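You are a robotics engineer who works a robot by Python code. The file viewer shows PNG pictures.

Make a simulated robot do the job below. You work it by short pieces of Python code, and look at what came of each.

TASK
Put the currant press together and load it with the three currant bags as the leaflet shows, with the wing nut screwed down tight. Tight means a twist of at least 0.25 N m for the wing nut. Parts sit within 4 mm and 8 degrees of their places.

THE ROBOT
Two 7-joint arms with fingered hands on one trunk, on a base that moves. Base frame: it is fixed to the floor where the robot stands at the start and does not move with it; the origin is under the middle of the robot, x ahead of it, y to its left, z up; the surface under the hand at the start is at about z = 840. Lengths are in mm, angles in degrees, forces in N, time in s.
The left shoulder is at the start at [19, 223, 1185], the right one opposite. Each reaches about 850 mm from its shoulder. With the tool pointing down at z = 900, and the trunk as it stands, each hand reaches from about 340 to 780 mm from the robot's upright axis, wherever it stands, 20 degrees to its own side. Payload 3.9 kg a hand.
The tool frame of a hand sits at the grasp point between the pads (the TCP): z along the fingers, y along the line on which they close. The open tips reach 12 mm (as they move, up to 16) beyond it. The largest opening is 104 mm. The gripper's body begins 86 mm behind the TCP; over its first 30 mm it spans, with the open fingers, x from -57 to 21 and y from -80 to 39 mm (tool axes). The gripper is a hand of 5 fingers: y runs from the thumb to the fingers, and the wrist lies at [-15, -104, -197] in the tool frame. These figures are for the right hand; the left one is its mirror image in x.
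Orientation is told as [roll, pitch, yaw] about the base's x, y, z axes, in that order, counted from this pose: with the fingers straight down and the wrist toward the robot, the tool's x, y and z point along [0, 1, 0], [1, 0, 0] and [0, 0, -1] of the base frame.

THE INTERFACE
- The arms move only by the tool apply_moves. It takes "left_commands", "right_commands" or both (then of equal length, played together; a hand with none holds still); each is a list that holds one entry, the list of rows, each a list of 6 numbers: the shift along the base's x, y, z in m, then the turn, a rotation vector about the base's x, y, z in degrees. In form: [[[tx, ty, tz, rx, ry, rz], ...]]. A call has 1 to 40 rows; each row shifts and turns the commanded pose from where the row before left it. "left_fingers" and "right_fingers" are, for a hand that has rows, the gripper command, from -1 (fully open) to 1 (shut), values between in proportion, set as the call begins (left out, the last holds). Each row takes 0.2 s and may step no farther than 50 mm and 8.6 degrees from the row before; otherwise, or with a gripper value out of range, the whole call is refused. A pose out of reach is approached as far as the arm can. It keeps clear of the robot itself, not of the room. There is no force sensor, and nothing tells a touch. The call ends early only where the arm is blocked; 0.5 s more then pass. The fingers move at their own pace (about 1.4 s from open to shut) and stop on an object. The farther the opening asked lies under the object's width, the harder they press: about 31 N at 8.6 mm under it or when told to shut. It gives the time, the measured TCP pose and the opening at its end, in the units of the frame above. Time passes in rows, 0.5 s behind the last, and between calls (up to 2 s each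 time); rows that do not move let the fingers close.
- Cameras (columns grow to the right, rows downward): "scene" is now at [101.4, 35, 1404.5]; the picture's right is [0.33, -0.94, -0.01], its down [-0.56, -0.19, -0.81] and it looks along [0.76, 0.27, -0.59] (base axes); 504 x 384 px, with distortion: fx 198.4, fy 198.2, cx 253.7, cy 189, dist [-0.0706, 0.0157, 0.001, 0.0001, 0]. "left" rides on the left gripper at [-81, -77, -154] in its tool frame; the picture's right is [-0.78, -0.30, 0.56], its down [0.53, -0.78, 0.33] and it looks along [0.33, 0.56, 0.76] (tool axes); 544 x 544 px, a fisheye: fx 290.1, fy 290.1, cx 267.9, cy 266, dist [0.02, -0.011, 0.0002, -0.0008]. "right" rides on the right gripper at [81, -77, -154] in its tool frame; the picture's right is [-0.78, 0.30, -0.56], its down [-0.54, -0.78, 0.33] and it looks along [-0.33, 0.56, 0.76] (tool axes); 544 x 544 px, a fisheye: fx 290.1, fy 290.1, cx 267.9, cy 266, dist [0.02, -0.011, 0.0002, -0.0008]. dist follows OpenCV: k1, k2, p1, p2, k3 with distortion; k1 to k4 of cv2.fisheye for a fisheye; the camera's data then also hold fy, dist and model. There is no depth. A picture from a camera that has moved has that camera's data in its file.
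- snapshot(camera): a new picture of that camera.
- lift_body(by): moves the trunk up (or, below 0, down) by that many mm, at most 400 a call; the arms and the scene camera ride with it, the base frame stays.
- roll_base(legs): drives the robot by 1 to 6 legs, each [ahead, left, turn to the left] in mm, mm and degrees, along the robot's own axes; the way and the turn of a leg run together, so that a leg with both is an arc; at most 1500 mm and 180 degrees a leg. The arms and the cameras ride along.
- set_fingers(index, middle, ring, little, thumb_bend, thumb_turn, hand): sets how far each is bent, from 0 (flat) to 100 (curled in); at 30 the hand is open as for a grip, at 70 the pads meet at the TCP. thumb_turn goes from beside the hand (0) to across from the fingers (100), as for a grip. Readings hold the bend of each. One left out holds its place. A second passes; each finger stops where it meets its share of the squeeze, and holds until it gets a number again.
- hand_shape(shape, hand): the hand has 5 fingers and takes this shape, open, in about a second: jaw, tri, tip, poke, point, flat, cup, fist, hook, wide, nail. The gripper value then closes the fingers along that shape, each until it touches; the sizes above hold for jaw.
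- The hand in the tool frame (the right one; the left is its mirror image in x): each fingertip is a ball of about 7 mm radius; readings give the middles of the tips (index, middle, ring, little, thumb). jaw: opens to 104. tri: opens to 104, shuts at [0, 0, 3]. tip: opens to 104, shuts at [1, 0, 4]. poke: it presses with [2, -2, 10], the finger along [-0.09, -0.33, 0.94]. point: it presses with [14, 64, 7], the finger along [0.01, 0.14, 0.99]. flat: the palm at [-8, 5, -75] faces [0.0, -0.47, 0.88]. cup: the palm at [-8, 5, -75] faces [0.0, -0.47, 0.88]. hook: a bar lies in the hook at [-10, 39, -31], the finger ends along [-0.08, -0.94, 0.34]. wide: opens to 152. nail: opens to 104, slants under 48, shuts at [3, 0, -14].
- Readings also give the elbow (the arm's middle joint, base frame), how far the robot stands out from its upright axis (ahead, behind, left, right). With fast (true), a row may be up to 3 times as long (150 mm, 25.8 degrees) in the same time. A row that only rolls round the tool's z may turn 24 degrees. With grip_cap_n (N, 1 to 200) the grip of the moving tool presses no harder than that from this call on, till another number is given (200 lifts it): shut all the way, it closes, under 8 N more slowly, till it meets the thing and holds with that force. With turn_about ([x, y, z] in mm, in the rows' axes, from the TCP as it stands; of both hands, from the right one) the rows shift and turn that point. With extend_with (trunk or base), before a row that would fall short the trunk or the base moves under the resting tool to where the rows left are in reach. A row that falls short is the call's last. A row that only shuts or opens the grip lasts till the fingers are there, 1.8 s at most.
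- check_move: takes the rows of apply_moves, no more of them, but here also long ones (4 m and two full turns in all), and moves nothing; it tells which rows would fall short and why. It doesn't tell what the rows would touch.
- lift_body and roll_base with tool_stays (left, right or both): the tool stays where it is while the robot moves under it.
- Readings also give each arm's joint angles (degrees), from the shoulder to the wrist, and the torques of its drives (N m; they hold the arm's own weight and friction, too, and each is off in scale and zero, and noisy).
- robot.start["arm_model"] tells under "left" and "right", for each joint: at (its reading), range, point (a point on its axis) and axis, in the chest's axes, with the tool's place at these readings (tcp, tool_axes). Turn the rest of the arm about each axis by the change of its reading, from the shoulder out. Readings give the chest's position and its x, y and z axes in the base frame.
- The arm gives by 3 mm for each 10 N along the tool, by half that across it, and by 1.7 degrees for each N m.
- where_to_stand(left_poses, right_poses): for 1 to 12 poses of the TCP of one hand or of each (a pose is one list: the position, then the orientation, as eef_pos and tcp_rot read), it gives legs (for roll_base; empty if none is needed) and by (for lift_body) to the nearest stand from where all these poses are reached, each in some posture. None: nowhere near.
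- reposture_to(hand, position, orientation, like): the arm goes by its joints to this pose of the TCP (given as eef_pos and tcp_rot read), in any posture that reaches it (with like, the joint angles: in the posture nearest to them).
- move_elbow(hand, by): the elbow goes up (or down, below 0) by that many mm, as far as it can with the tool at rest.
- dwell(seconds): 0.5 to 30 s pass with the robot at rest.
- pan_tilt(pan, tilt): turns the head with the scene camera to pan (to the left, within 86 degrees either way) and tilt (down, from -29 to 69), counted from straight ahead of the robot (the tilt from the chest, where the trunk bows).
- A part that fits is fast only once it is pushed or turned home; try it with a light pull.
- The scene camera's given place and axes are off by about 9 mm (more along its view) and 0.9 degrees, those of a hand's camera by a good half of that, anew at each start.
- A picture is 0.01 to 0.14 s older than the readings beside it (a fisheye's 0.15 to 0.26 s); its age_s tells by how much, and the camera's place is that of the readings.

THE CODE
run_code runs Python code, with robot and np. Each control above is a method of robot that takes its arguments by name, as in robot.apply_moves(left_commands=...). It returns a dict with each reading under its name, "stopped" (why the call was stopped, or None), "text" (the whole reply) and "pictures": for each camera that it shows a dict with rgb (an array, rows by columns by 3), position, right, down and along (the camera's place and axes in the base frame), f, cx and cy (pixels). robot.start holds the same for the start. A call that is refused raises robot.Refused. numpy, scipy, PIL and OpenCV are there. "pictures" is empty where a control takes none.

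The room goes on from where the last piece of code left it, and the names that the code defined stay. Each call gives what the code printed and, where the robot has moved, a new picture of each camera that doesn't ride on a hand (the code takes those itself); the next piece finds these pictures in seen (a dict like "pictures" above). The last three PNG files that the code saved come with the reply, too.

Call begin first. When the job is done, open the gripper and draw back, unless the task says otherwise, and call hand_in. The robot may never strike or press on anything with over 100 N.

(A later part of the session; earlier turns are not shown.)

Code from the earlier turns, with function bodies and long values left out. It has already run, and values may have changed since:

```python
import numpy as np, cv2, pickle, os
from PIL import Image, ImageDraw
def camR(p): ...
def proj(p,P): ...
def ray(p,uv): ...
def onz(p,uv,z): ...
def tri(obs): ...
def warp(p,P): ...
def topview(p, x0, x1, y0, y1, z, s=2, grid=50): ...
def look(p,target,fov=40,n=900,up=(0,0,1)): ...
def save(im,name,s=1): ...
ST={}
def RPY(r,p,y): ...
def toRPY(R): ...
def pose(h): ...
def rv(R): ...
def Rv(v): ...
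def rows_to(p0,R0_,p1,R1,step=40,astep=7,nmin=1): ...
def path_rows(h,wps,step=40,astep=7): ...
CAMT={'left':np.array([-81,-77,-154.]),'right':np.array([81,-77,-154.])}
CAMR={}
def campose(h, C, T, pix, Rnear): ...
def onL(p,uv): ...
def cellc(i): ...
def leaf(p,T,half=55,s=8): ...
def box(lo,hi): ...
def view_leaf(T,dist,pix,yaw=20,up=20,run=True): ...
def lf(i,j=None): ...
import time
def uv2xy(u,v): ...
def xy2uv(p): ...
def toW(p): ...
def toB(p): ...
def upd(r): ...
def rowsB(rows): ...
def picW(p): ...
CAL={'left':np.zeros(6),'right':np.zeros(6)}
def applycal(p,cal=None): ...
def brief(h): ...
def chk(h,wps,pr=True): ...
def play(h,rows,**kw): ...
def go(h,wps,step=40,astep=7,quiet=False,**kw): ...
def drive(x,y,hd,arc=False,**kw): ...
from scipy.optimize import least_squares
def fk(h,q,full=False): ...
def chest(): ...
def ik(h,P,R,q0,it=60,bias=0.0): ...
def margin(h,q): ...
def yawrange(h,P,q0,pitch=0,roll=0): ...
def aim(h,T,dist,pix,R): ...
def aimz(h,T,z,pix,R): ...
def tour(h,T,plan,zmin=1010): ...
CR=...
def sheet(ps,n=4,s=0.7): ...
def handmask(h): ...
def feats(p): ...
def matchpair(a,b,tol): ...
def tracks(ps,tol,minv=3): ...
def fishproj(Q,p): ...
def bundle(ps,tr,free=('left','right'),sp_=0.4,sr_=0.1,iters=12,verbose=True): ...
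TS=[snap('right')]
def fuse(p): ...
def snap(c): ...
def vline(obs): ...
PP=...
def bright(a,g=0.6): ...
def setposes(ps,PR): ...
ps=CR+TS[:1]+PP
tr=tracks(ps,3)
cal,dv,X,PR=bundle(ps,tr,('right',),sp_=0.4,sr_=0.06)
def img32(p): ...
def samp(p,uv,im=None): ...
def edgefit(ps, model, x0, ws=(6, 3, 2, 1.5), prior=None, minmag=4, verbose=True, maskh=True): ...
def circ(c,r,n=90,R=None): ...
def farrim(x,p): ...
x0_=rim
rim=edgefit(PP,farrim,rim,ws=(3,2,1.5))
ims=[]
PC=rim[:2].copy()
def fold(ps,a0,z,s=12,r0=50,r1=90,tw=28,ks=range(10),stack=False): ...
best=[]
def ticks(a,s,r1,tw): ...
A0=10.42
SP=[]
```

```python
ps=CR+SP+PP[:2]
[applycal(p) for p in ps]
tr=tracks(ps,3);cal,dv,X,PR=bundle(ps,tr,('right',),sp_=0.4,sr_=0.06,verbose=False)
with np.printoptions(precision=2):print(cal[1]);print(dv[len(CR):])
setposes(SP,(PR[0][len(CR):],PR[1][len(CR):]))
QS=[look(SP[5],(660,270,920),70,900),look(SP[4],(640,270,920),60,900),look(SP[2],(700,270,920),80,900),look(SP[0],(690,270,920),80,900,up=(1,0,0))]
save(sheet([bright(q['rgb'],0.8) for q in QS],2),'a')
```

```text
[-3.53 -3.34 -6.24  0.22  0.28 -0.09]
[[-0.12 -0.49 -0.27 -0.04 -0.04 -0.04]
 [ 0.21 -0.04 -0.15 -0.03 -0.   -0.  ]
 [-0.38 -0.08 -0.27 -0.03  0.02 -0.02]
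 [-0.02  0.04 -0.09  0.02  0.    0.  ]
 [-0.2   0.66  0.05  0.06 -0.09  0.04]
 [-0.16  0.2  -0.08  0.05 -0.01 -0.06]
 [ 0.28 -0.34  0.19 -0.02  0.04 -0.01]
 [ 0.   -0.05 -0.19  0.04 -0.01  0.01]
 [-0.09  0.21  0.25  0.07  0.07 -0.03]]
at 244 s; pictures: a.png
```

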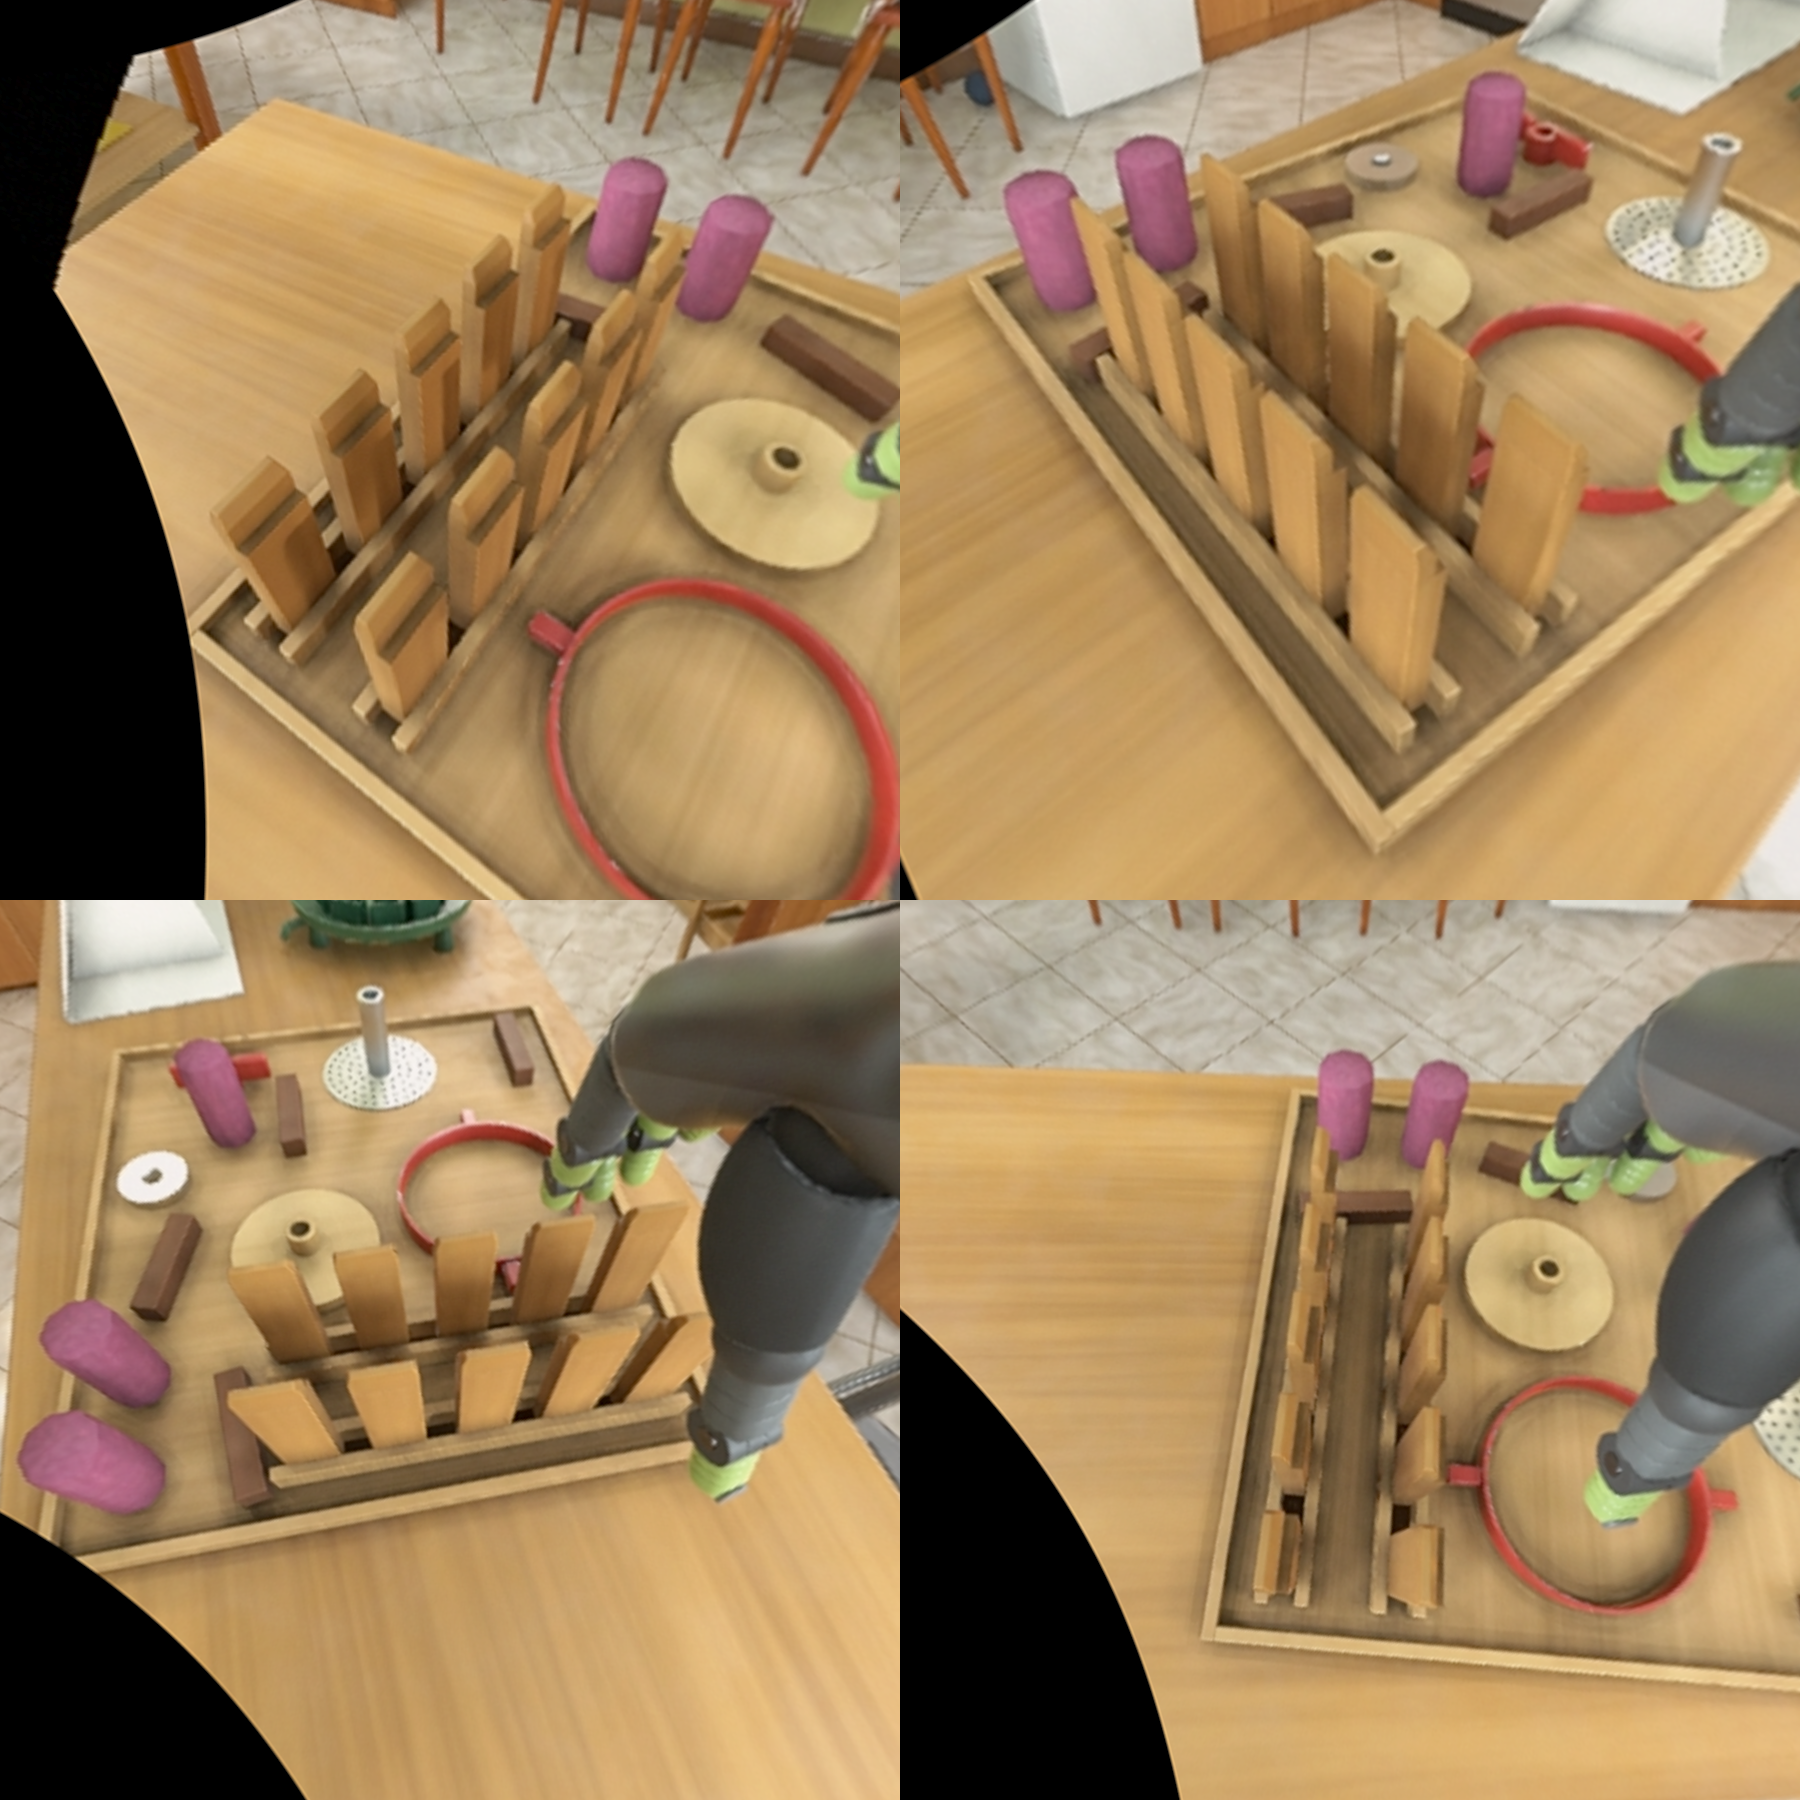

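```python
O=[np.array(o) for o in((0,0),(900,0),(0,900),(900,900))]
def T3(d,qs=None): 
    qs=qs or QS
    return tri([(qs[k],np.array(v,float)-O[k]) for k,v in d.items()])
print('B1 far top',T3({0:(268,456),1:(1362,487),2:(675,1314)}))
print('B1 near top',T3({0:(211,513),1:(1421,541)}))
print('A1 far top',T3({0:(412,552),1:(1513,393),2:(632,1207)}))
print('A1 near top',T3({0:(355,617),1:(1579,443),2:(684,1202)}))
print('B5 far top',T3({0:(555,184),1:(1073,197),2:(230,1390)}))
print('A5 far top',T3({0:(675,232),1:(1204,152),2:(230,1269)}))
print('rail end B',T3({0:(249,622),1:(1407,730),3:(1259,1597)}),T3({0:(289,652),1:(1452,693),3:(1301,1598)}))
go('right',[((728,100,1060),None),((520,200,1060),RPY(0,0,-20))])
for t,R in [((505,195,930),RPY(0,-25,-20)),((600,160,950),RPY(20,0,0))]:
    w=[(np.r_[pose('right')[0][:2],1030],None),(np.r_[t[:2],1030],R),(t,R)]
    print(chk('right',w), t+R@CAMT['right'])
```

```text
B1 far top (array([592.4, 308.3, 971.9]), [8.5, 2.9, 7.8])
B1 near top (array([561. , 311.4, 975.3]), [2.9, 3.4])
A1 far top (array([586.4, 239.5, 973. ]), [6.0, 0.2, 4.0])
A1 near top (array([556.3, 242.7, 973. ]), [6.3, 3.7, 4.3])
B5 far top (array([808.6, 291.4, 973.9]), [2.0, 2.8, 3.0])
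A5 far top (array([803.3, 221.8, 973.1]), [2.0, 1.7, 0.5])
rail end B (array([551.5, 320.7, 867.6]), [2.1, 2.4, 3.0]) (array([550.6, 295.6, 864.8]), [2.4, 2.3, 3.2])
right t=248 pos [ 520.6  201.  1059.1] rot [ -0.1  -0.2 -20.4] open 103.9 q [ 130   48 -119  128 -107   80  -80] elb [ 303  -49 1324] stop None
right hand would fall short: row 2 (row 2: joint 4 at its end (1 is at the shoulder); short by 3.0 mm and 4.0 degrees; another posture of the arm reaches the last pose; with extend_with the robot looks for a place from which the rows are in reach)
False [ 405.2  317.4 1036.8]
True [ 522.2  183.3 1122.4]
at 248 s; pictures: scene
```

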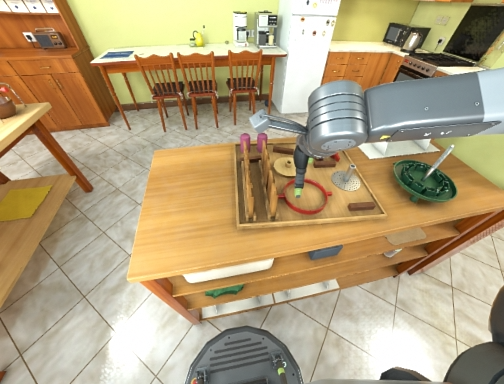

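```python
go('right',[((500,130,1150),RPY(0,0,-30))])
drive(100,-130,0)
go('left',[((480,200,1150),RPY(0,0,0))])
T=np.array([680,0,846.])
CL=tour('left',T,[(0,0,0,1040,(370,280)),(0,0,-30,1040,(390,260)),(-15,0,-10,1040,(410,330)),(15,-15,10,1050,(380,260)),(0,15,-50,1040,(390,280)),(0,0,-80,1040,(380,280)),(10,-10,-100,1040,(400,300)),(0,0,30,1040,(400,300)),(0,0,-60,1110,(440,260))],zmin=1040)
save(sheet(CL,3),'a',0.9)
```

```text
right t=252 pos [ 499.8  129.8 1149.1] rot [ -0.3   0.2 -29.8] open 103.9 q [ 142   58 -114  124  -95   93  -91] elb [ 243  -88 1323] stop None
base [  99.3 -126.8    0.1] stop None
left t=257 pos [ 480.4  198.8 1149.2] rot [-0.2  0.  -0.1] open 96.7 q [ 87  77 -49 126  83 -95  45] elb [ 210  414 1189] stop None
left t=259 pos [ 613.2   55.4 1041.3] rot [0.4 0.2 0. ] open 96.7 q [ 82  45 -66 110  56 -90  58] elb [ 360  322 1144] stop None
left t=261 pos [ 659.5  116.2 1038. ] rot [ -0.3  -0.2 -29.8] open 96.7 q [ 78  51 -61  92  77 -72   8] elb [ 334  342 1140] stop None
left t=263 pos [ 709.3  117.  1039.8] rot [-14.7   0.  -10.3] open 96.7 q [ 78  46 -59  80  76 -69  24] elb [ 358  322 1136] stop None
left t=266 pos [ 522.2  -11.5 1049.7] rot [ 15.1 -15.3   9.9] open 96.7 q [ 103   27  -94  128   52 -115   99] elb [ 417  225 1238] stop None
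left t=269 pos [ 739.    49.4 1040.1] rot [  0.1  15.1 -50.1] open 96.7 q [ 97  20 -83  43  97 -80 -27] elb [ 433  196 1211] stop None
left t=271 pos [ 734.4   69.  1040.1] rot [ -0.3  -0.1 -80.2] open 96.7 q [ 94  22 -74  32 112 -87 -69] elb [ 433  205 1188] stop None
left t=273 pos [ 728.4   51.4 1040.4] rot [ 10.3 -10.  -99.8] open 96.7 q [ 90  23 -67  31 117 -90 -91] elb [ 430  207 1174] stop None
left t=278 pos [ 622.1   50.9 1041.2] rot [ 0.1  0.  30. ] open 96.7 q [  98   38  -86  105   59 -100   93] elb [ 390  284 1204] stop None
left hand would fall short: row 1 (row 1: the arm is stretched; short by 10.0 mm and 4.0 degrees; no clear posture reaches the last pose from here; it does with the base 100.0 mm ahead and 0.0 to the left; it does with the tool turned by [-23.0, 19.0, 0.0] degrees about the base axes; with extend_with the robot looks for a place from which the rows are in reach)
skip [ 782.7  131.5 1110. ] 0 0 -60
at 279 s; pictures: scene, a.png
```

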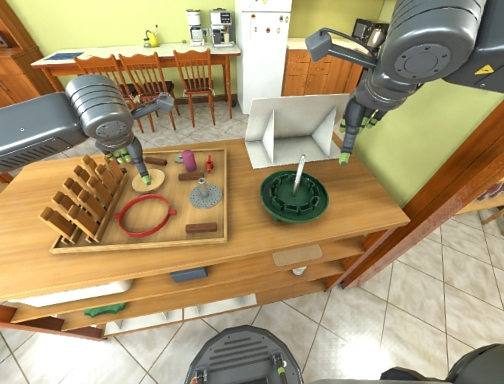

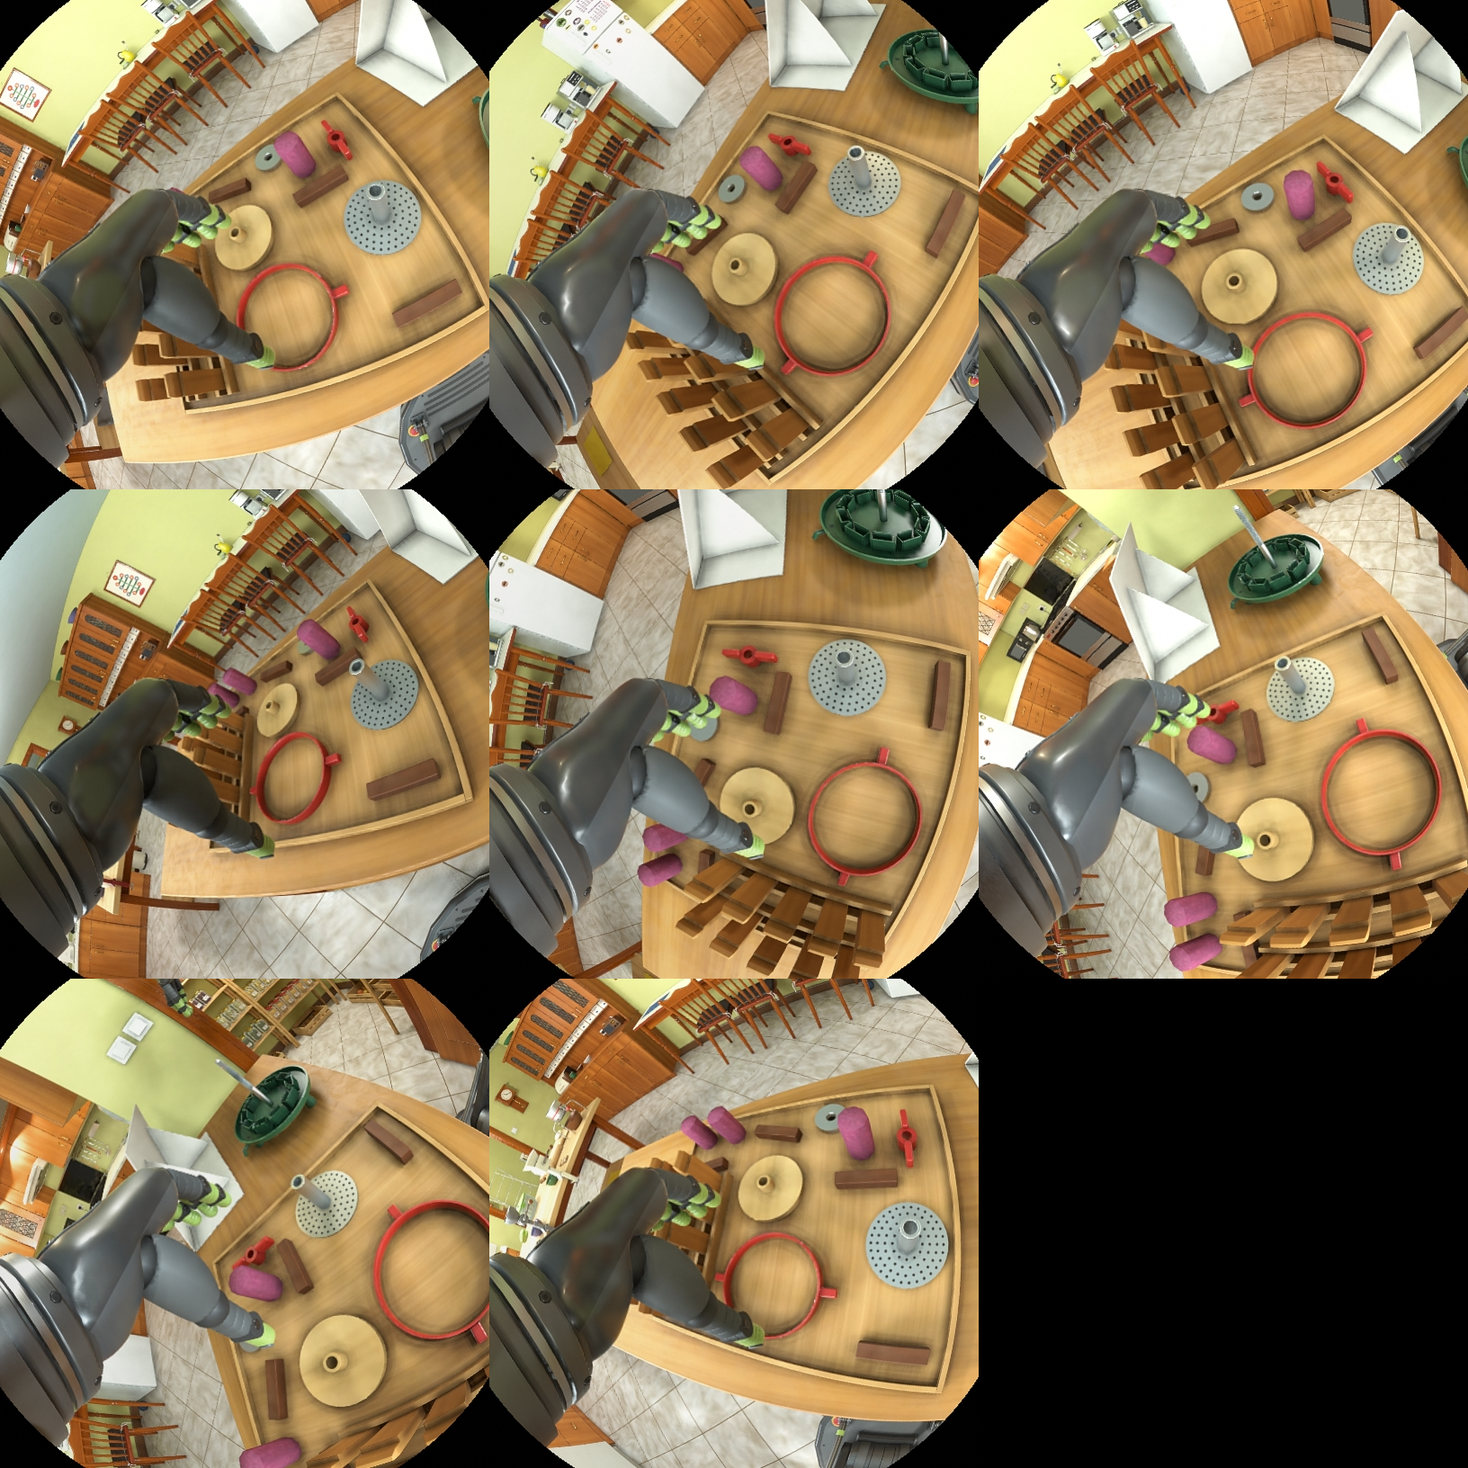

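```python
tr=tracks(CL,18);cal,dv,X,PR=bundle(CL,tr,('left',),sp_=0.4,sr_=0.06,verbose=False);print(cal[0]);CAL['left']=cal[0].copy()
ALL=CR+TS[:1]+PP+SP+CL
[applycal(p) for p in ALL]
t0=time.time();tr=tracks(ALL,3);print(time.time()-t0)
cal,dv,X,PR=bundle(ALL,tr,sp_=0.4,sr_=0.06,verbose=True)
CAL['left']=cal[0].copy();CAL['right']=cal[1].copy();setposes(ALL,PR)
```

```text
[ 3.6 -0.1 -5.3 -0.6  0.1  0.4]
43.072433948516846
tracks 1647 obs 7959 median err 0.24 <1px 0.9
cal [[ 4.37  0.27 -6.74 -0.7   0.07  0.34]
 [-3.44 -3.25 -5.91  0.26  0.29 -0.08]]
sd [[0.39 0.27 0.5  0.03 0.03 0.03]
 [0.34 0.24 0.47 0.02 0.02 0.02]]
dv
[[  0.3    0.18  -0.29   0.01   0.02   0.02 292.  ]
 [ -0.12   0.16  -0.03  -0.03   0.01  -0.02 258.  ]
 [ -0.06   0.49   0.25  -0.05   0.03   0.03 350.  ]
 [  0.15   0.29   0.08  -0.07  -0.09   0.04 198.  ]
 [ -0.06   0.02   0.4   -0.09  -0.05   0.08 157.  ]
 [  0.48  -0.05   0.68   0.02   0.02   0.01 222.  ]
 [  0.09  -0.19   0.09   0.09  -0.02  -0.07 302.  ]
 [ -0.13   0.35  -0.03  -0.     0.06  -0.01 306.  ]
 [  0.65   0.19  -0.25  -0.01  -0.08   0.02 153.  ]
 [  0.61  -0.15   0.32   0.06   0.03   0.05 183.  ]
 [  0.02  -0.71   0.03   0.08  -0.07   0.   323.  ]
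 [  0.08  -0.44  -0.26   0.03  -0.02   0.04 261.  ]
 [ -0.13  -0.02  -0.11   0.06   0.06   0.   189.  ]
 [ -0.1   -0.36   0.03  -0.03   0.04   0.05 138.  ]
 [ -0.7    0.33  -0.19   0.     0.02  -0.08 215.  ]
 [  0.36   0.24  -0.24  -0.02   0.02   0.04 245.  ]
 [  0.27  -0.21  -0.17  -0.06  -0.06   0.01 127.  ]
 [  0.3   -0.6    0.17  -0.05   0.05  -0.05 278.  ]
 [ -0.35   0.34   0.25   0.02  -0.01  -0.07 124.  ]
 [ -0.12  -0.56  -0.14  -0.05  -0.04  -0.04 306.  ]
 [  0.03  -0.02  -0.08  -0.03  -0.    -0.   219.  ]
 [ -0.2   -0.15  -0.03  -0.02   0.01  -0.03 240.  ]
 [  0.08  -0.     0.     0.03  -0.     0.   216.  ]
 [ -0.13   0.51  -0.04   0.05  -0.08   0.05 125.  ]
 [  0.37   0.47  -0.11   0.04  -0.01  -0.06 258.  ]
 [  0.21  -0.28  -0.09  -0.03   0.02  -0.   315.  ]
 [ -0.36   0.19  -0.05   0.08   0.02   0.03 267.  ]
 [ -0.4   -0.49   0.54  -0.02   0.    -0.05 233.  ]
 [ -0.09   0.76   0.11   0.02  -0.06   0.04 333.  ]
 [ -0.22  -0.36   0.01  -0.04   0.03   0.04 117.  ]
 [ -0.27  -0.41   0.02  -0.03   0.07   0.07 197.  ]
 [ -0.35   0.12  -0.27   0.02  -0.03  -0.08 271.  ]
 [ -0.13  -0.59  -0.11  -0.07   0.03  -0.04 291.  ]
 [ -0.1    0.96  -0.51   0.     0.04   0.01 250.  ]]
at 279 s; pictures: none, as the robot has not moved
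```

```python
def buildmap(ps,tr,X):
    MX=[];MD=[];MI=[]
    for k,((_,g),x) in enumerate(zip(tr,X)):
        good=[(v,u) for v,u in g if np.linalg.norm(proj(ps[v],x)-u)<0.7]
        if len(good)<3 or len(good)<0.7*len(g):continue
        vs=np.array([x-ps[v]['position'] for v,_ in good]);d=np.linalg.norm(vs,axis=1);vs/=d[:,None]
        if np.degrees(np.arccos(np.clip((vs@vs.T).min(),-1,1)))<(12 if d.min()<700 else 4):continue
        for v,u in good:
            for i in np.where((ps[v]['kp']==u).all(1))[0]: MD.append(ps[v]['des'][i]);MI.append(len(MX))
        MX.append(x)
    return np.array(MX),np.array(MD),np.array(MI)
MAP=buildmap(ALL,tr,X);print(len(MAP[0]),(np.linalg.norm(MAP[0]-[700,-100,850],axis=1)<600).sum())
def localize(p,pr=False,sp_=0.35,sr_=0.05):
    applycal(p);MX,MD,MI=MAP;k,d=feats(p);u=proj(p,MX)
    D=np.sqrt(np.maximum(2-2*d@MD.T,0));E=np.linalg.norm(k[:,None]-u[MI][None],axis=2);D[~(E<2.5)]=9
    j=D.argmin(1);ok=(D.min(1)<0.5)&(p['ks']<10);Xs=MX[MI[j[ok]]];us=k[ok]
    _,ui=np.unique(MI[j[ok]],return_index=True);Xs=Xs[ui];us=us[ui]
    P0=p['position'].copy();R0_=camR(p);t=p['tcp']
    def cam(x): D_=Rv(x[3:]);return t+D_@(P0-t)+x[:3],D_@R0_
    def f(x):
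        P,R=cam(x);r=(fishproj((Xs-P)@R,p)-us).ravel() if len(Xs) else np.zeros(0)
        return np.r_[np.sign(r)*np.sqrt(np.log1p((r/0.4)**2))*0.4/0.4,x[:3]/sp_,x[3:]/sr_]
    x=least_squares(f,np.zeros(6),method='lm').x
    P,R=cam(x);setposes([p],([P],[R]))
    if pr:
        with np.printoptions(precision=2):print('loc n',len(Xs),'near',(np.linalg.norm(Xs-P,axis=1)<700).sum(),x,'tcp',p['tv'],toRPY(p['Rv']))
    return p
def shot(c,pr=False,wait=0.5):
    if wait: upd(robot.dwell(seconds=wait))
    return localize(snap(c),pr)
x0_=rim;rim=edgefit(PP,farrim,rim,ws=(3,2,1.5));PC=rim[:2].copy()
go('left',[((520,130,1130),RPY(0,0,-30))])
go('right',[((540,-230,1150),RPY(0,0,-20))])
t,R=campose('left',np.array([470,60,1190.]),(530,-230,1180),(370,200),RPY(50,0,-60));print(t,toRPY(R))
t,R=campose('left',np.array([500,50,1230.]),(530,-230,1190),(370,130),RPY(0,0,-70));print(t,toRPY(R),chk('left',[(t,R)]))
```

```text
941 86
fit [ 606.12 -375.91  887.53  108.7 ] n 393 med 0.17 inl 0.98
left t=284 pos [ 518.9  131.8 1129.4] rot [ -0.1  -0.3 -29.9] open 96.7 q [100  71 -71 118  92 -76  20] elb [ 245  401 1212] stop None
right t=286 pos [ 537.9 -228.7 1149.7] rot [  0.    0.2 -20.4] open 103.9 q [ 134   30 -107  113  -91   87  -81] elb [ 341 -491 1381] stop None
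[ 590.7  -83.6 1223.9] [  55.6  -39.5 -117.1]
[ 614.8  -67.6 1133.4] [ -9.6 -32.9 -64.9] True
at 286 s; pictures: scene
```

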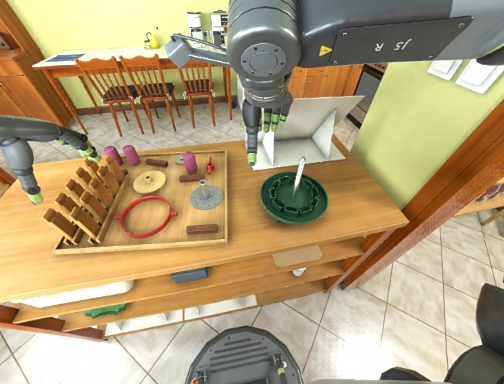

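```python
go('left',[(t+[0,20,0],R)])
go('right',[((540,-230,1150),RPY(0,0,0))])
def grip(h,v,n=1,**kw):
    r=upd(robot.apply_moves(**{h+'_commands':[[[0]*6]*n],h+'_fingers':float(v)},**kw))
    print('grip',h,v,'open',ST[h+'_opening'],'tips',np.array(ST[h+'_fingertips']).tolist(),ST[h+'_bend']);return r
def shape(h,s): upd(robot.hand_shape(shape=s,hand=h));print(s,ST[h+'_opening'],ST[h+'_fingertips'],ST[h+'_bend'])
shape('right','tri');ims=[];HS=[]
for v in(-1,0.4,0.8):
    grip('right',v);l=shot('left');r=snap('right');HS.append((l,r))
    ims.append(bright(look(l,pose('right')[0]+[0,0,50],55,600)['rgb'],0.7))
ims+= [cv2.resize(r['rgb'],(600,600)) for l,r in HS]
save(sheet(ims,3),'a')
```

```text
left t=291 pos [ 612.5  -49.5 1134.6] rot [ -9.3 -32.6 -64.8] open 96.7 q [ 79  47 -62  94 120 -48 -29] elb [ 354  324 1145] stop None
right t=292 pos [ 539.4 -229.6 1149.1] rot [ 0.3 -0.2 -0.2] open 103.9 q [ 133   37 -106  116  -94   76 -101] elb [ 329 -532 1359] stop None
tri 102.1 [[8.9, 58.9, 2.8], [-9.2, 58.9, 4.1], [-25.3, -7.2, -51.5], [-37.2, -8.7, -55.8], [1.0, -58.6, 2.4]] [31.0, 30.0, 93.0, 93.0, 30.0, 97.0]
grip right -1 open 102.1 tips [[8.9, 58.9, 2.8], [-9.2, 58.9, 4.1], [-24.8, -8.8, -54.3], [-36.1, -8.2, -60.8], [-0.1, -60.2, 1.4]] [31.0, 30.0, 95.0, 96.0, 30.0, 97.0]
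grip right 0.4 open 30.9 tips [[9.3, 22.2, 3.7], [-8.1, 23.4, 4.1], [-24.9, -7.1, -55.9], [-37.0, -7.8, -61.6], [0.3, -22.6, 2.6]] [58.0, 58.0, 95.0, 96.0, 58.0, 100.0]
grip right 0.8 open 9.8 tips [[9.0, 12.5, 3.9], [-8.1, 12.3, 4.5], [-25.1, -7.5, -56.4], [-36.6, -7.6, -62.7], [-0.3, -13.3, 2.6]] [66.0, 66.0, 95.0, 96.0, 67.0, 100.0]
at 306 s; pictures: scene, a.png
```

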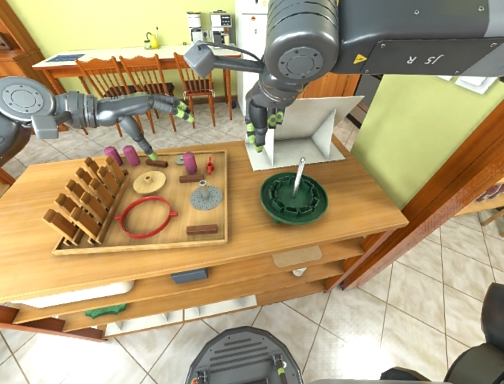

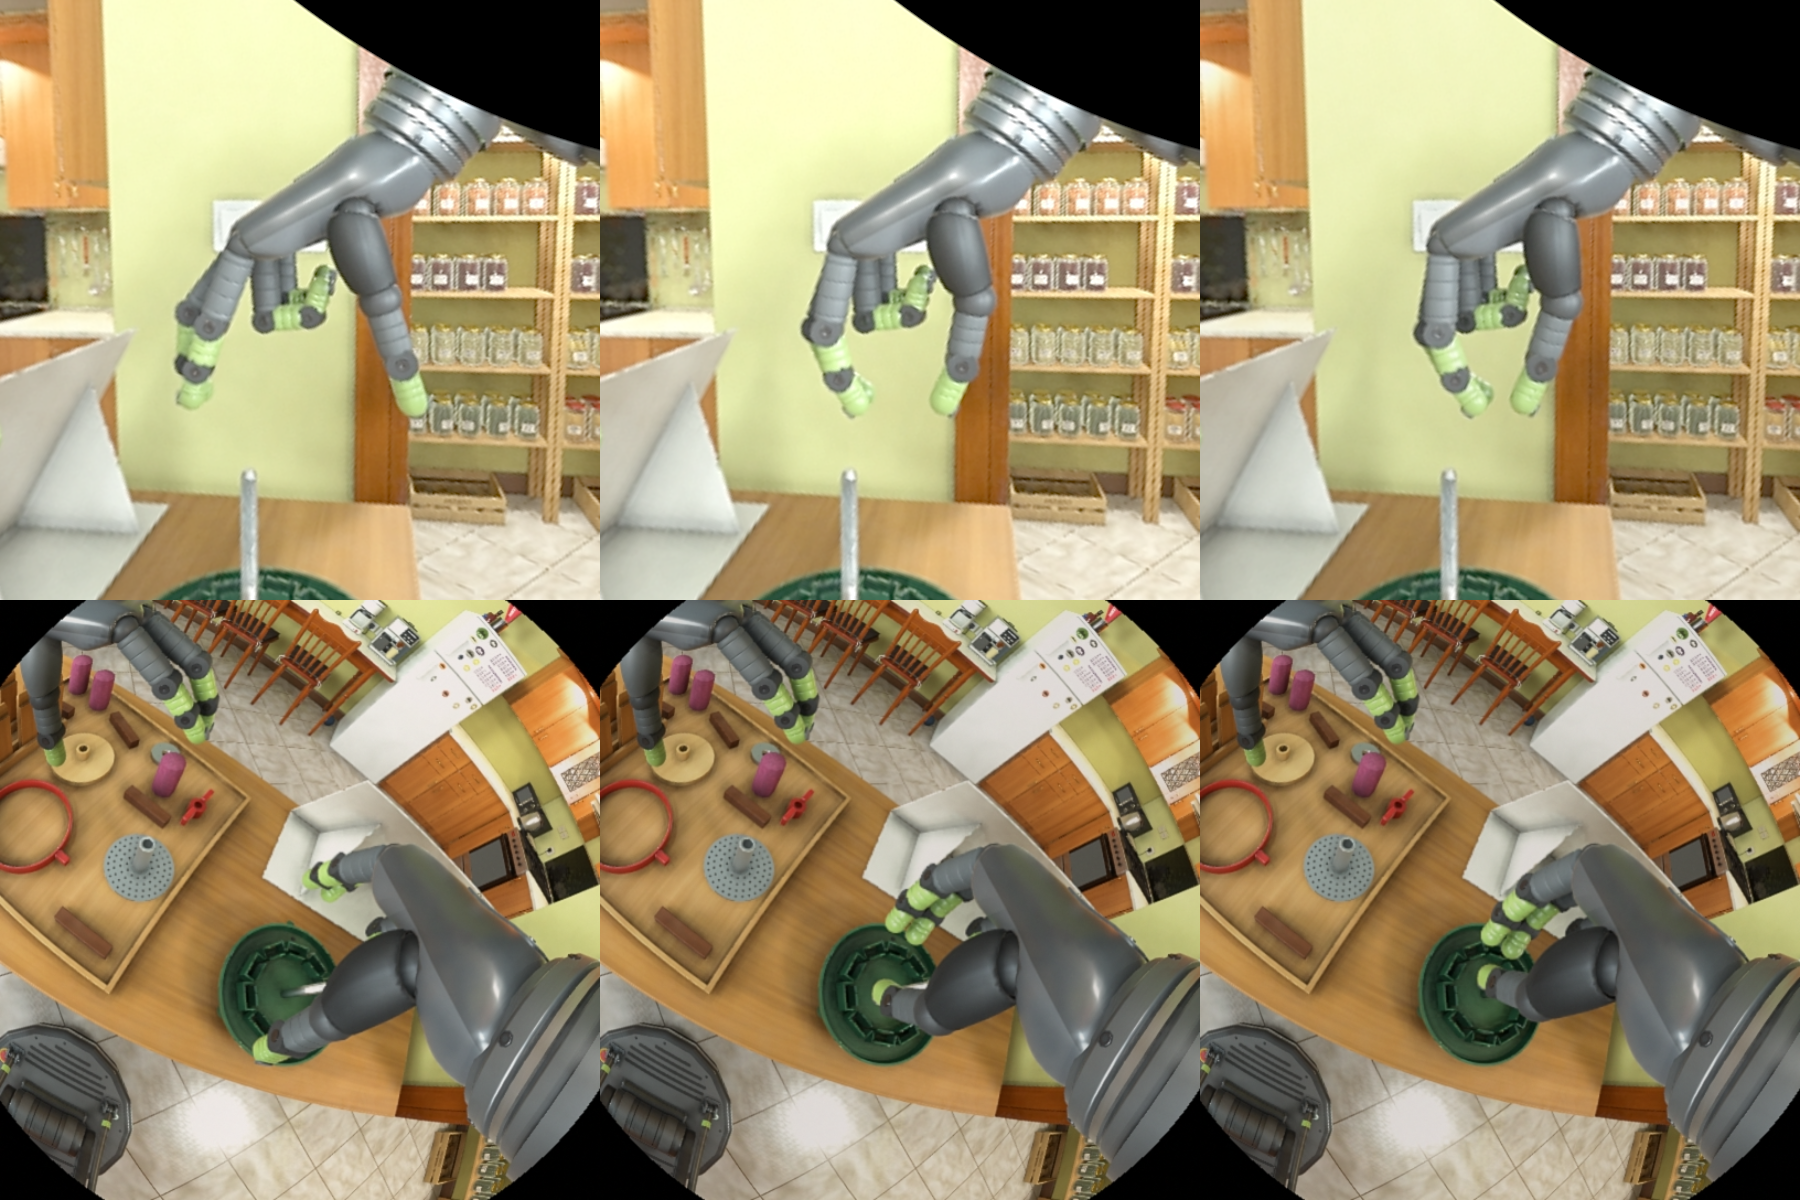

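```python
def planeview(p,O_,A,B,ra,rb,s=4,grid=10,g=0.7,lab=20):
    # image right = +A, image down = +B
    a=ra[0]+np.arange(int((ra[1]-ra[0])*s))/s;b=rb[0]+np.arange(int((rb[1]-rb[0])*s))/s
    U,V=np.meshgrid(a,b);im=Image.fromarray(bright(warp(p,np.asarray(O_)+U[...,None]*np.asarray(A)+V[...,None]*np.asarray(B)),g));d=ImageDraw.Draw(im)
    if grid:
      for x in range(int(np.ceil(ra[0]/grid)*grid),int(ra[1]),grid):
        if x%lab==0:d.text(((x-ra[0])*s-5,0),str(x),fill=(0,0,255))
        for y in range(int(np.ceil(rb[0]/grid)*grid),int(rb[1]),grid):
            u,v=(x-ra[0])*s,(y-rb[0])*s;d.line([u-2,v,u+2,v],fill=(0,0,255));d.line([u,v-2,u,v+2],fill=(0,0,255))
      for y in range(int(np.ceil(rb[0]/lab)*lab),int(rb[1]),lab):d.text((0,(y-rb[0])*s-5),str(y),fill=(0,0,255))
    return im
l,r=HS[1];t_,R_=r['tcp'],r['Rt']
save(sheet([planeview(l,t_+R_[:,0]*x,-R_[:,1],R_[:,2],(-80,110),(-170,30)) for x in(5,-25)],2),'a')
go('left',[((520,130,1130),RPY(0,0,-30)),((480,400,1100),RPY(0,-20,10))])
t,R=campose('left',np.array([420,290,1000.]),(575,280,940),(450,200),RPY(0,-30,10));print(t,toRPY(R),chk('left',[(t,R)]))
print(t+np.array(ST['left_fingertips'])@R.T)
```

```text
left t=312 pos [ 480.2  402.7 1098.8] rot [ -0.3 -19.9   9.6] open 96.7 q [ 99 111 -83 119  75 -50  23] elb [  24  410 1176] stop None
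[552.5 409.2 932.4] [ -1.2 -40.6  16.2] True
[[598.5 416.6 967.9]
 [595.1 432.8 967.1]
 [588.2 448.8 970.7]
 [570.4 460.  982.6]
 [509.4 396.6 892.2]]
at 312 s; pictures: scene, a.png
```

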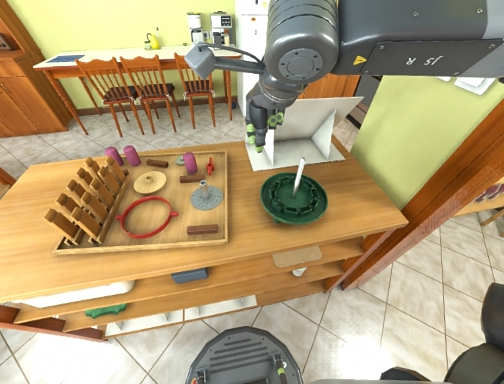

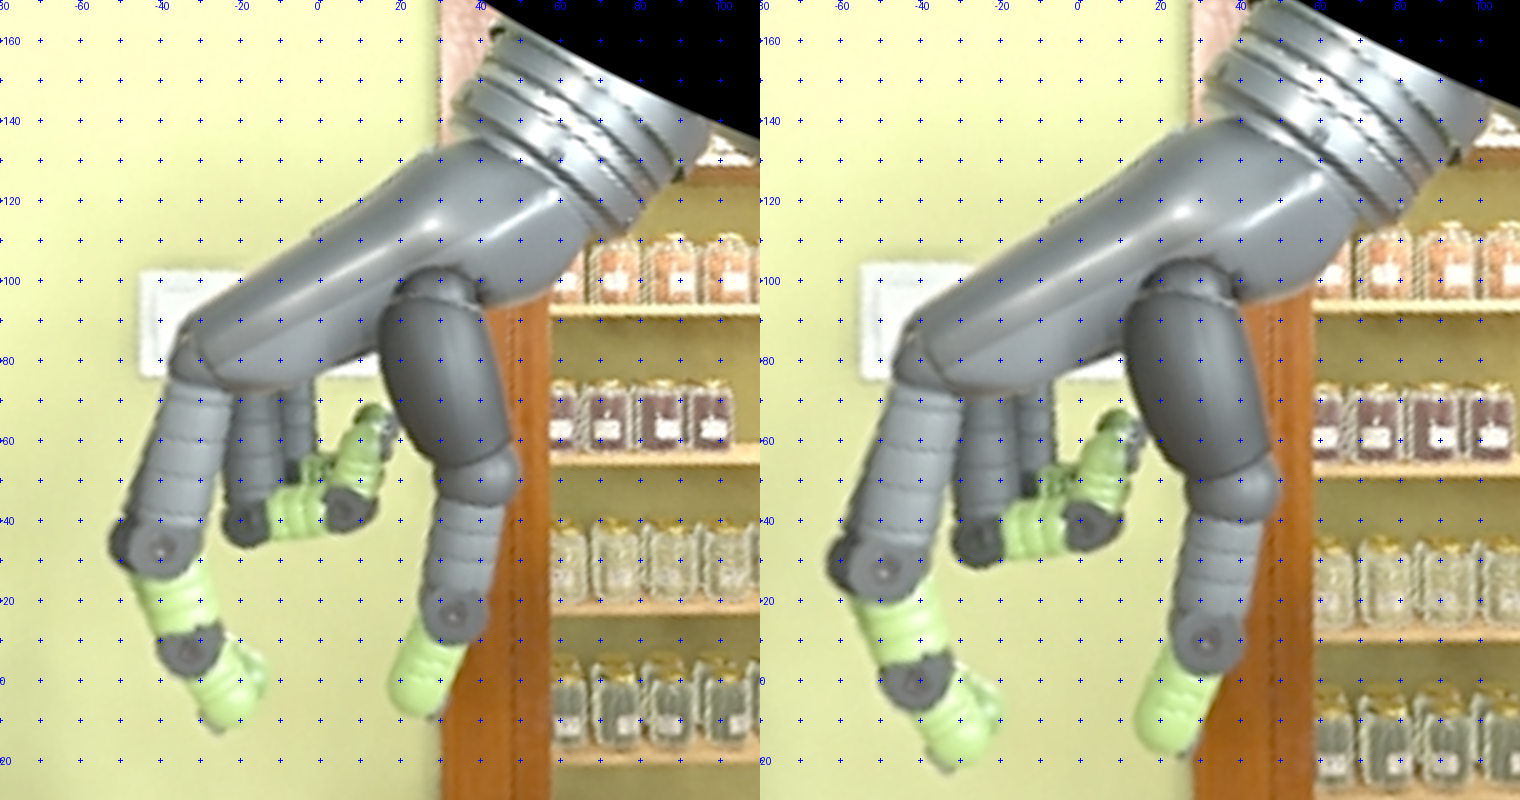

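```python
go('left',[(t+[0,0,100],R),(t,R)],step=30)
l=shot('left',True);SE=l
ra=np.radians(-4.5);RU=np.array([np.cos(ra),np.sin(ra),0]);RN=np.array([-np.sin(ra),np.cos(ra),0])
save(planeview(l,(557,243,0),-RN,(0,0,-1),(-100,40),(-990,-840),7,5,lab=10),'a')
save(bright(look(l,(560,275,940),50,900)['rgb'],0.7),'b')
```

```text
left t=316 pos [552.7 409.9 932.8] rot [ -1.2 -41.   16.2] open 96.7 q [ 115  101 -142  111  -35  -32  121] elb [  85  423 1149] stop None
loc n 25 near 0 [ 0.02  0.04  0.02  0.02 -0.    0.04] tcp [553.13 409.41 933.72] [ -1.17 -40.83  16.09]
at 317 s; pictures: scene, a.png, b.png
```

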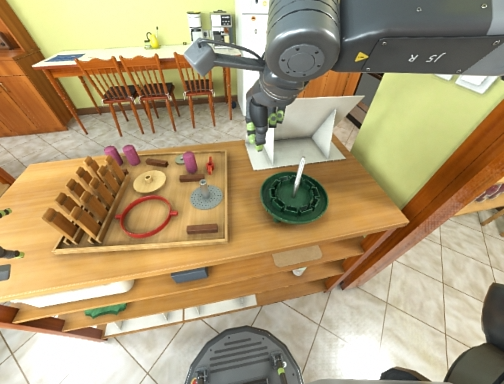

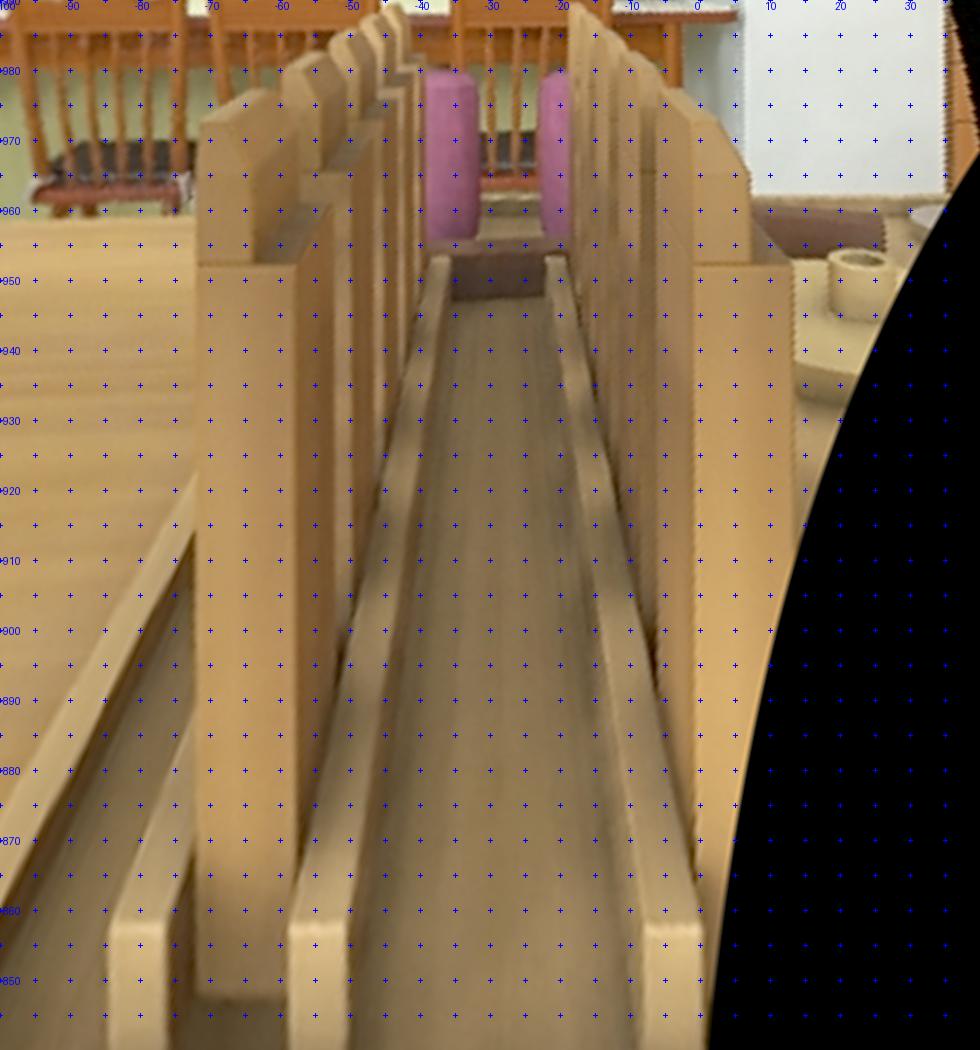

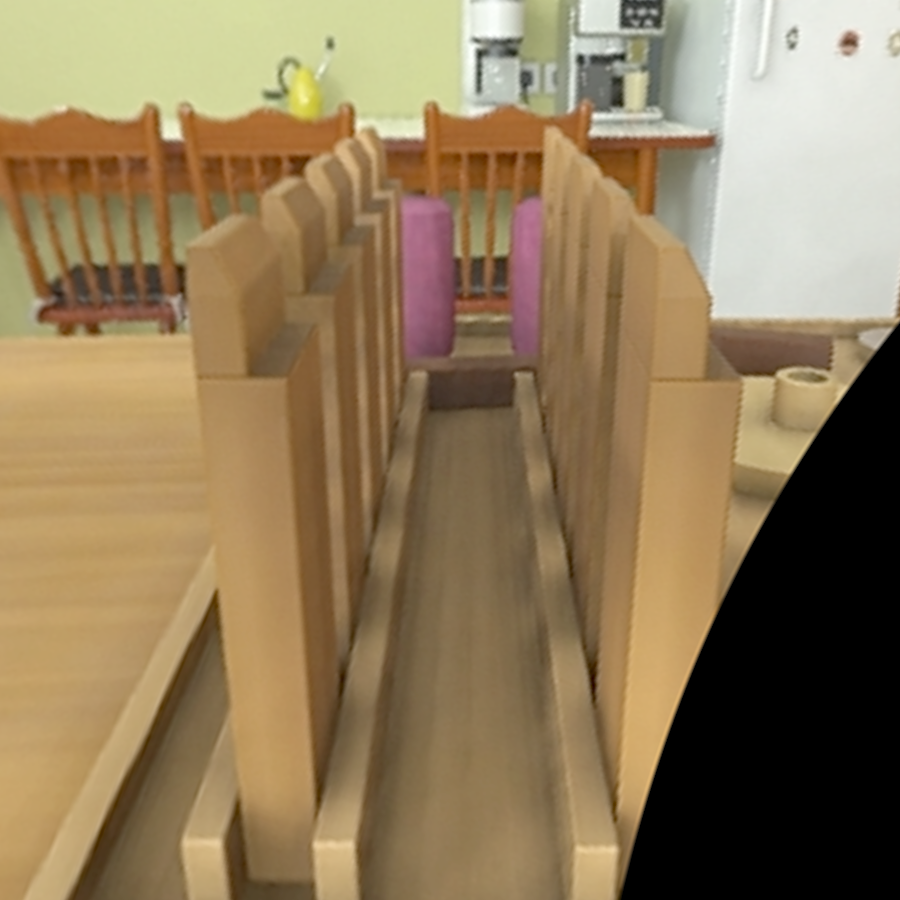

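```python
from scipy.spatial import ConvexHull
def stave_parts(w1=32,w2=32,th=14):
    # local: x along width, y thickness (+y = notch side), z up from the foot
    wy=lambda y:(w1+(w2-w1)*(y+th/2)/th)/2
    def pr(prof): return np.array([[s*wy(y),y,z] for y,z in prof for s in(-1,1)])
    return [pr([(-th/2,0),(th/2,0),(th/2,105),(-th/2,105)]),pr([(-th/2,105),(1,105),(1,117),(-4,125),(-th/2,125)])]
def prism_edges(V):
    n=len(V)//2;E=[(2*i,2*i+1) for i in range(n)]+[(2*i+s,2*((i+1)%n)+s) for i in range(n) for s in(0,1)];return E
def edge_pts(parts,sp=4,counts=None):
    P=[];T=[];cs=[];k=0
    for V in parts:
        for a,b in prism_edges(V):
            L=np.linalg.norm(V[b]-V[a]);n=int(L/sp) if counts is None else counts[k];k+=1;cs.append(n)
            for s in (np.arange(n)+0.5)/max(n,1): P.append(V[a]+s*(V[b]-V[a]));T.append((V[b]-V[a])/L)
    return np.array(P),np.array(T),cs
def visible(C,P,hulls,eps=0.25):
    vis=np.ones(len(P),bool);D=C-P
    for eq in hulls:
        a=P@eq[:,:3].T+eq[:,3]+eps;b=D@eq[:,:3].T
        with np.errstate(divide='ignore',invalid='ignore'): t=-a/b
        lo=np.where(b<0,t,0).max(1).clip(0);hi=np.where(b>0,t,1).min(1).clip(None,1)
        vis&=~((lo<hi)&~((b==0)&(a>0)).any(1))
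    return vis
def hull(V): return ConvexHull(V).equations
def Rz(a): return Rv([0,0,a])
def rackposes(x):
    ang=x[3];u=Rz(ang)[:,0];n=Rz(ang)[:,1]
    return [(np.array(x[:3])+u*x[4]*i+n*x[5]*j,Rz(ang+180)) for j in(0,1) for i in range(5)]
_,_,SC=edge_pts(stave_parts())
def rackpts(x):
    parts=stave_parts(x[6],x[7],x[8]);P,T,_=edge_pts(parts,counts=SC);ps_=rackposes(x)
    return np.vstack([P@R.T+t for t,R in ps_]),np.vstack([T@R.T for t,R in ps_]),[V@R.T+t for t,R in ps_ for V in parts]
xr=np.array([572,235.8,847.5,-4.5,54,70,32,32,14.])
RV=SP+[SE]+CL[4:6]
def overlay(q,P,col=(0,255,0),g=0.8,r=0.8):
    im=q if isinstance(q,Image.Image) else Image.fromarray(bright(q['rgb'],g));return im
def drawpts(q,sets,g=0.8):
    im=Image.fromarray(bright(q['rgb'],g));d=ImageDraw.Draw(im)
    for P,col in sets:
        for u,v in proj(q,np.asarray(P,float).reshape(-1,3)): d.rectangle([u-0.5,v-0.5,u+0.5,v+0.5],fill=col)
    return im
for it in range(2):
    P,T,Vs=rackpts(xr);H=[hull(V) for V in Vs]
    VIS={p['id']:visible(p['position'],P,H)&(P[:,2]>875) for p in RV}
    _c={}
    def mdl(x,p):
        k=tuple(x)
        if k not in _c: _c.clear();_c[k]=rackpts(x)[:2]
        return _c[k][0][VIS[p['id']]],_c[k][1][VIS[p['id']]]
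    xr=edgefit(RV,mdl,xr,ws=(3,2) if it==0 else (1.5,1.2))
P,T,Vs=rackpts(xr)
qs=[look(SP[5],(660,270,920),60,800),look(SP[4],(640,270,920),45,800),look(SP[2],(700,270,920),65,800),look(SP[0],(690,270,920),65,800,up=(1,0,0))]
save(sheet([drawpts(q,[(P[visible(q['position'],P,H)],(0,0,255))]) for q in qs],2),'a')
```

```text
fit [570.19 236.11 848.33  -4.72  54.99  69.79  34.15  33.93  14.03] n 7824 med 0.38 inl 0.72
fit [570.15 236.11 848.23  -4.71  55.01  69.83  34.18  33.97  13.93] n 7202 med 0.3 inl 0.87
at 317 s; pictures: a.png
```

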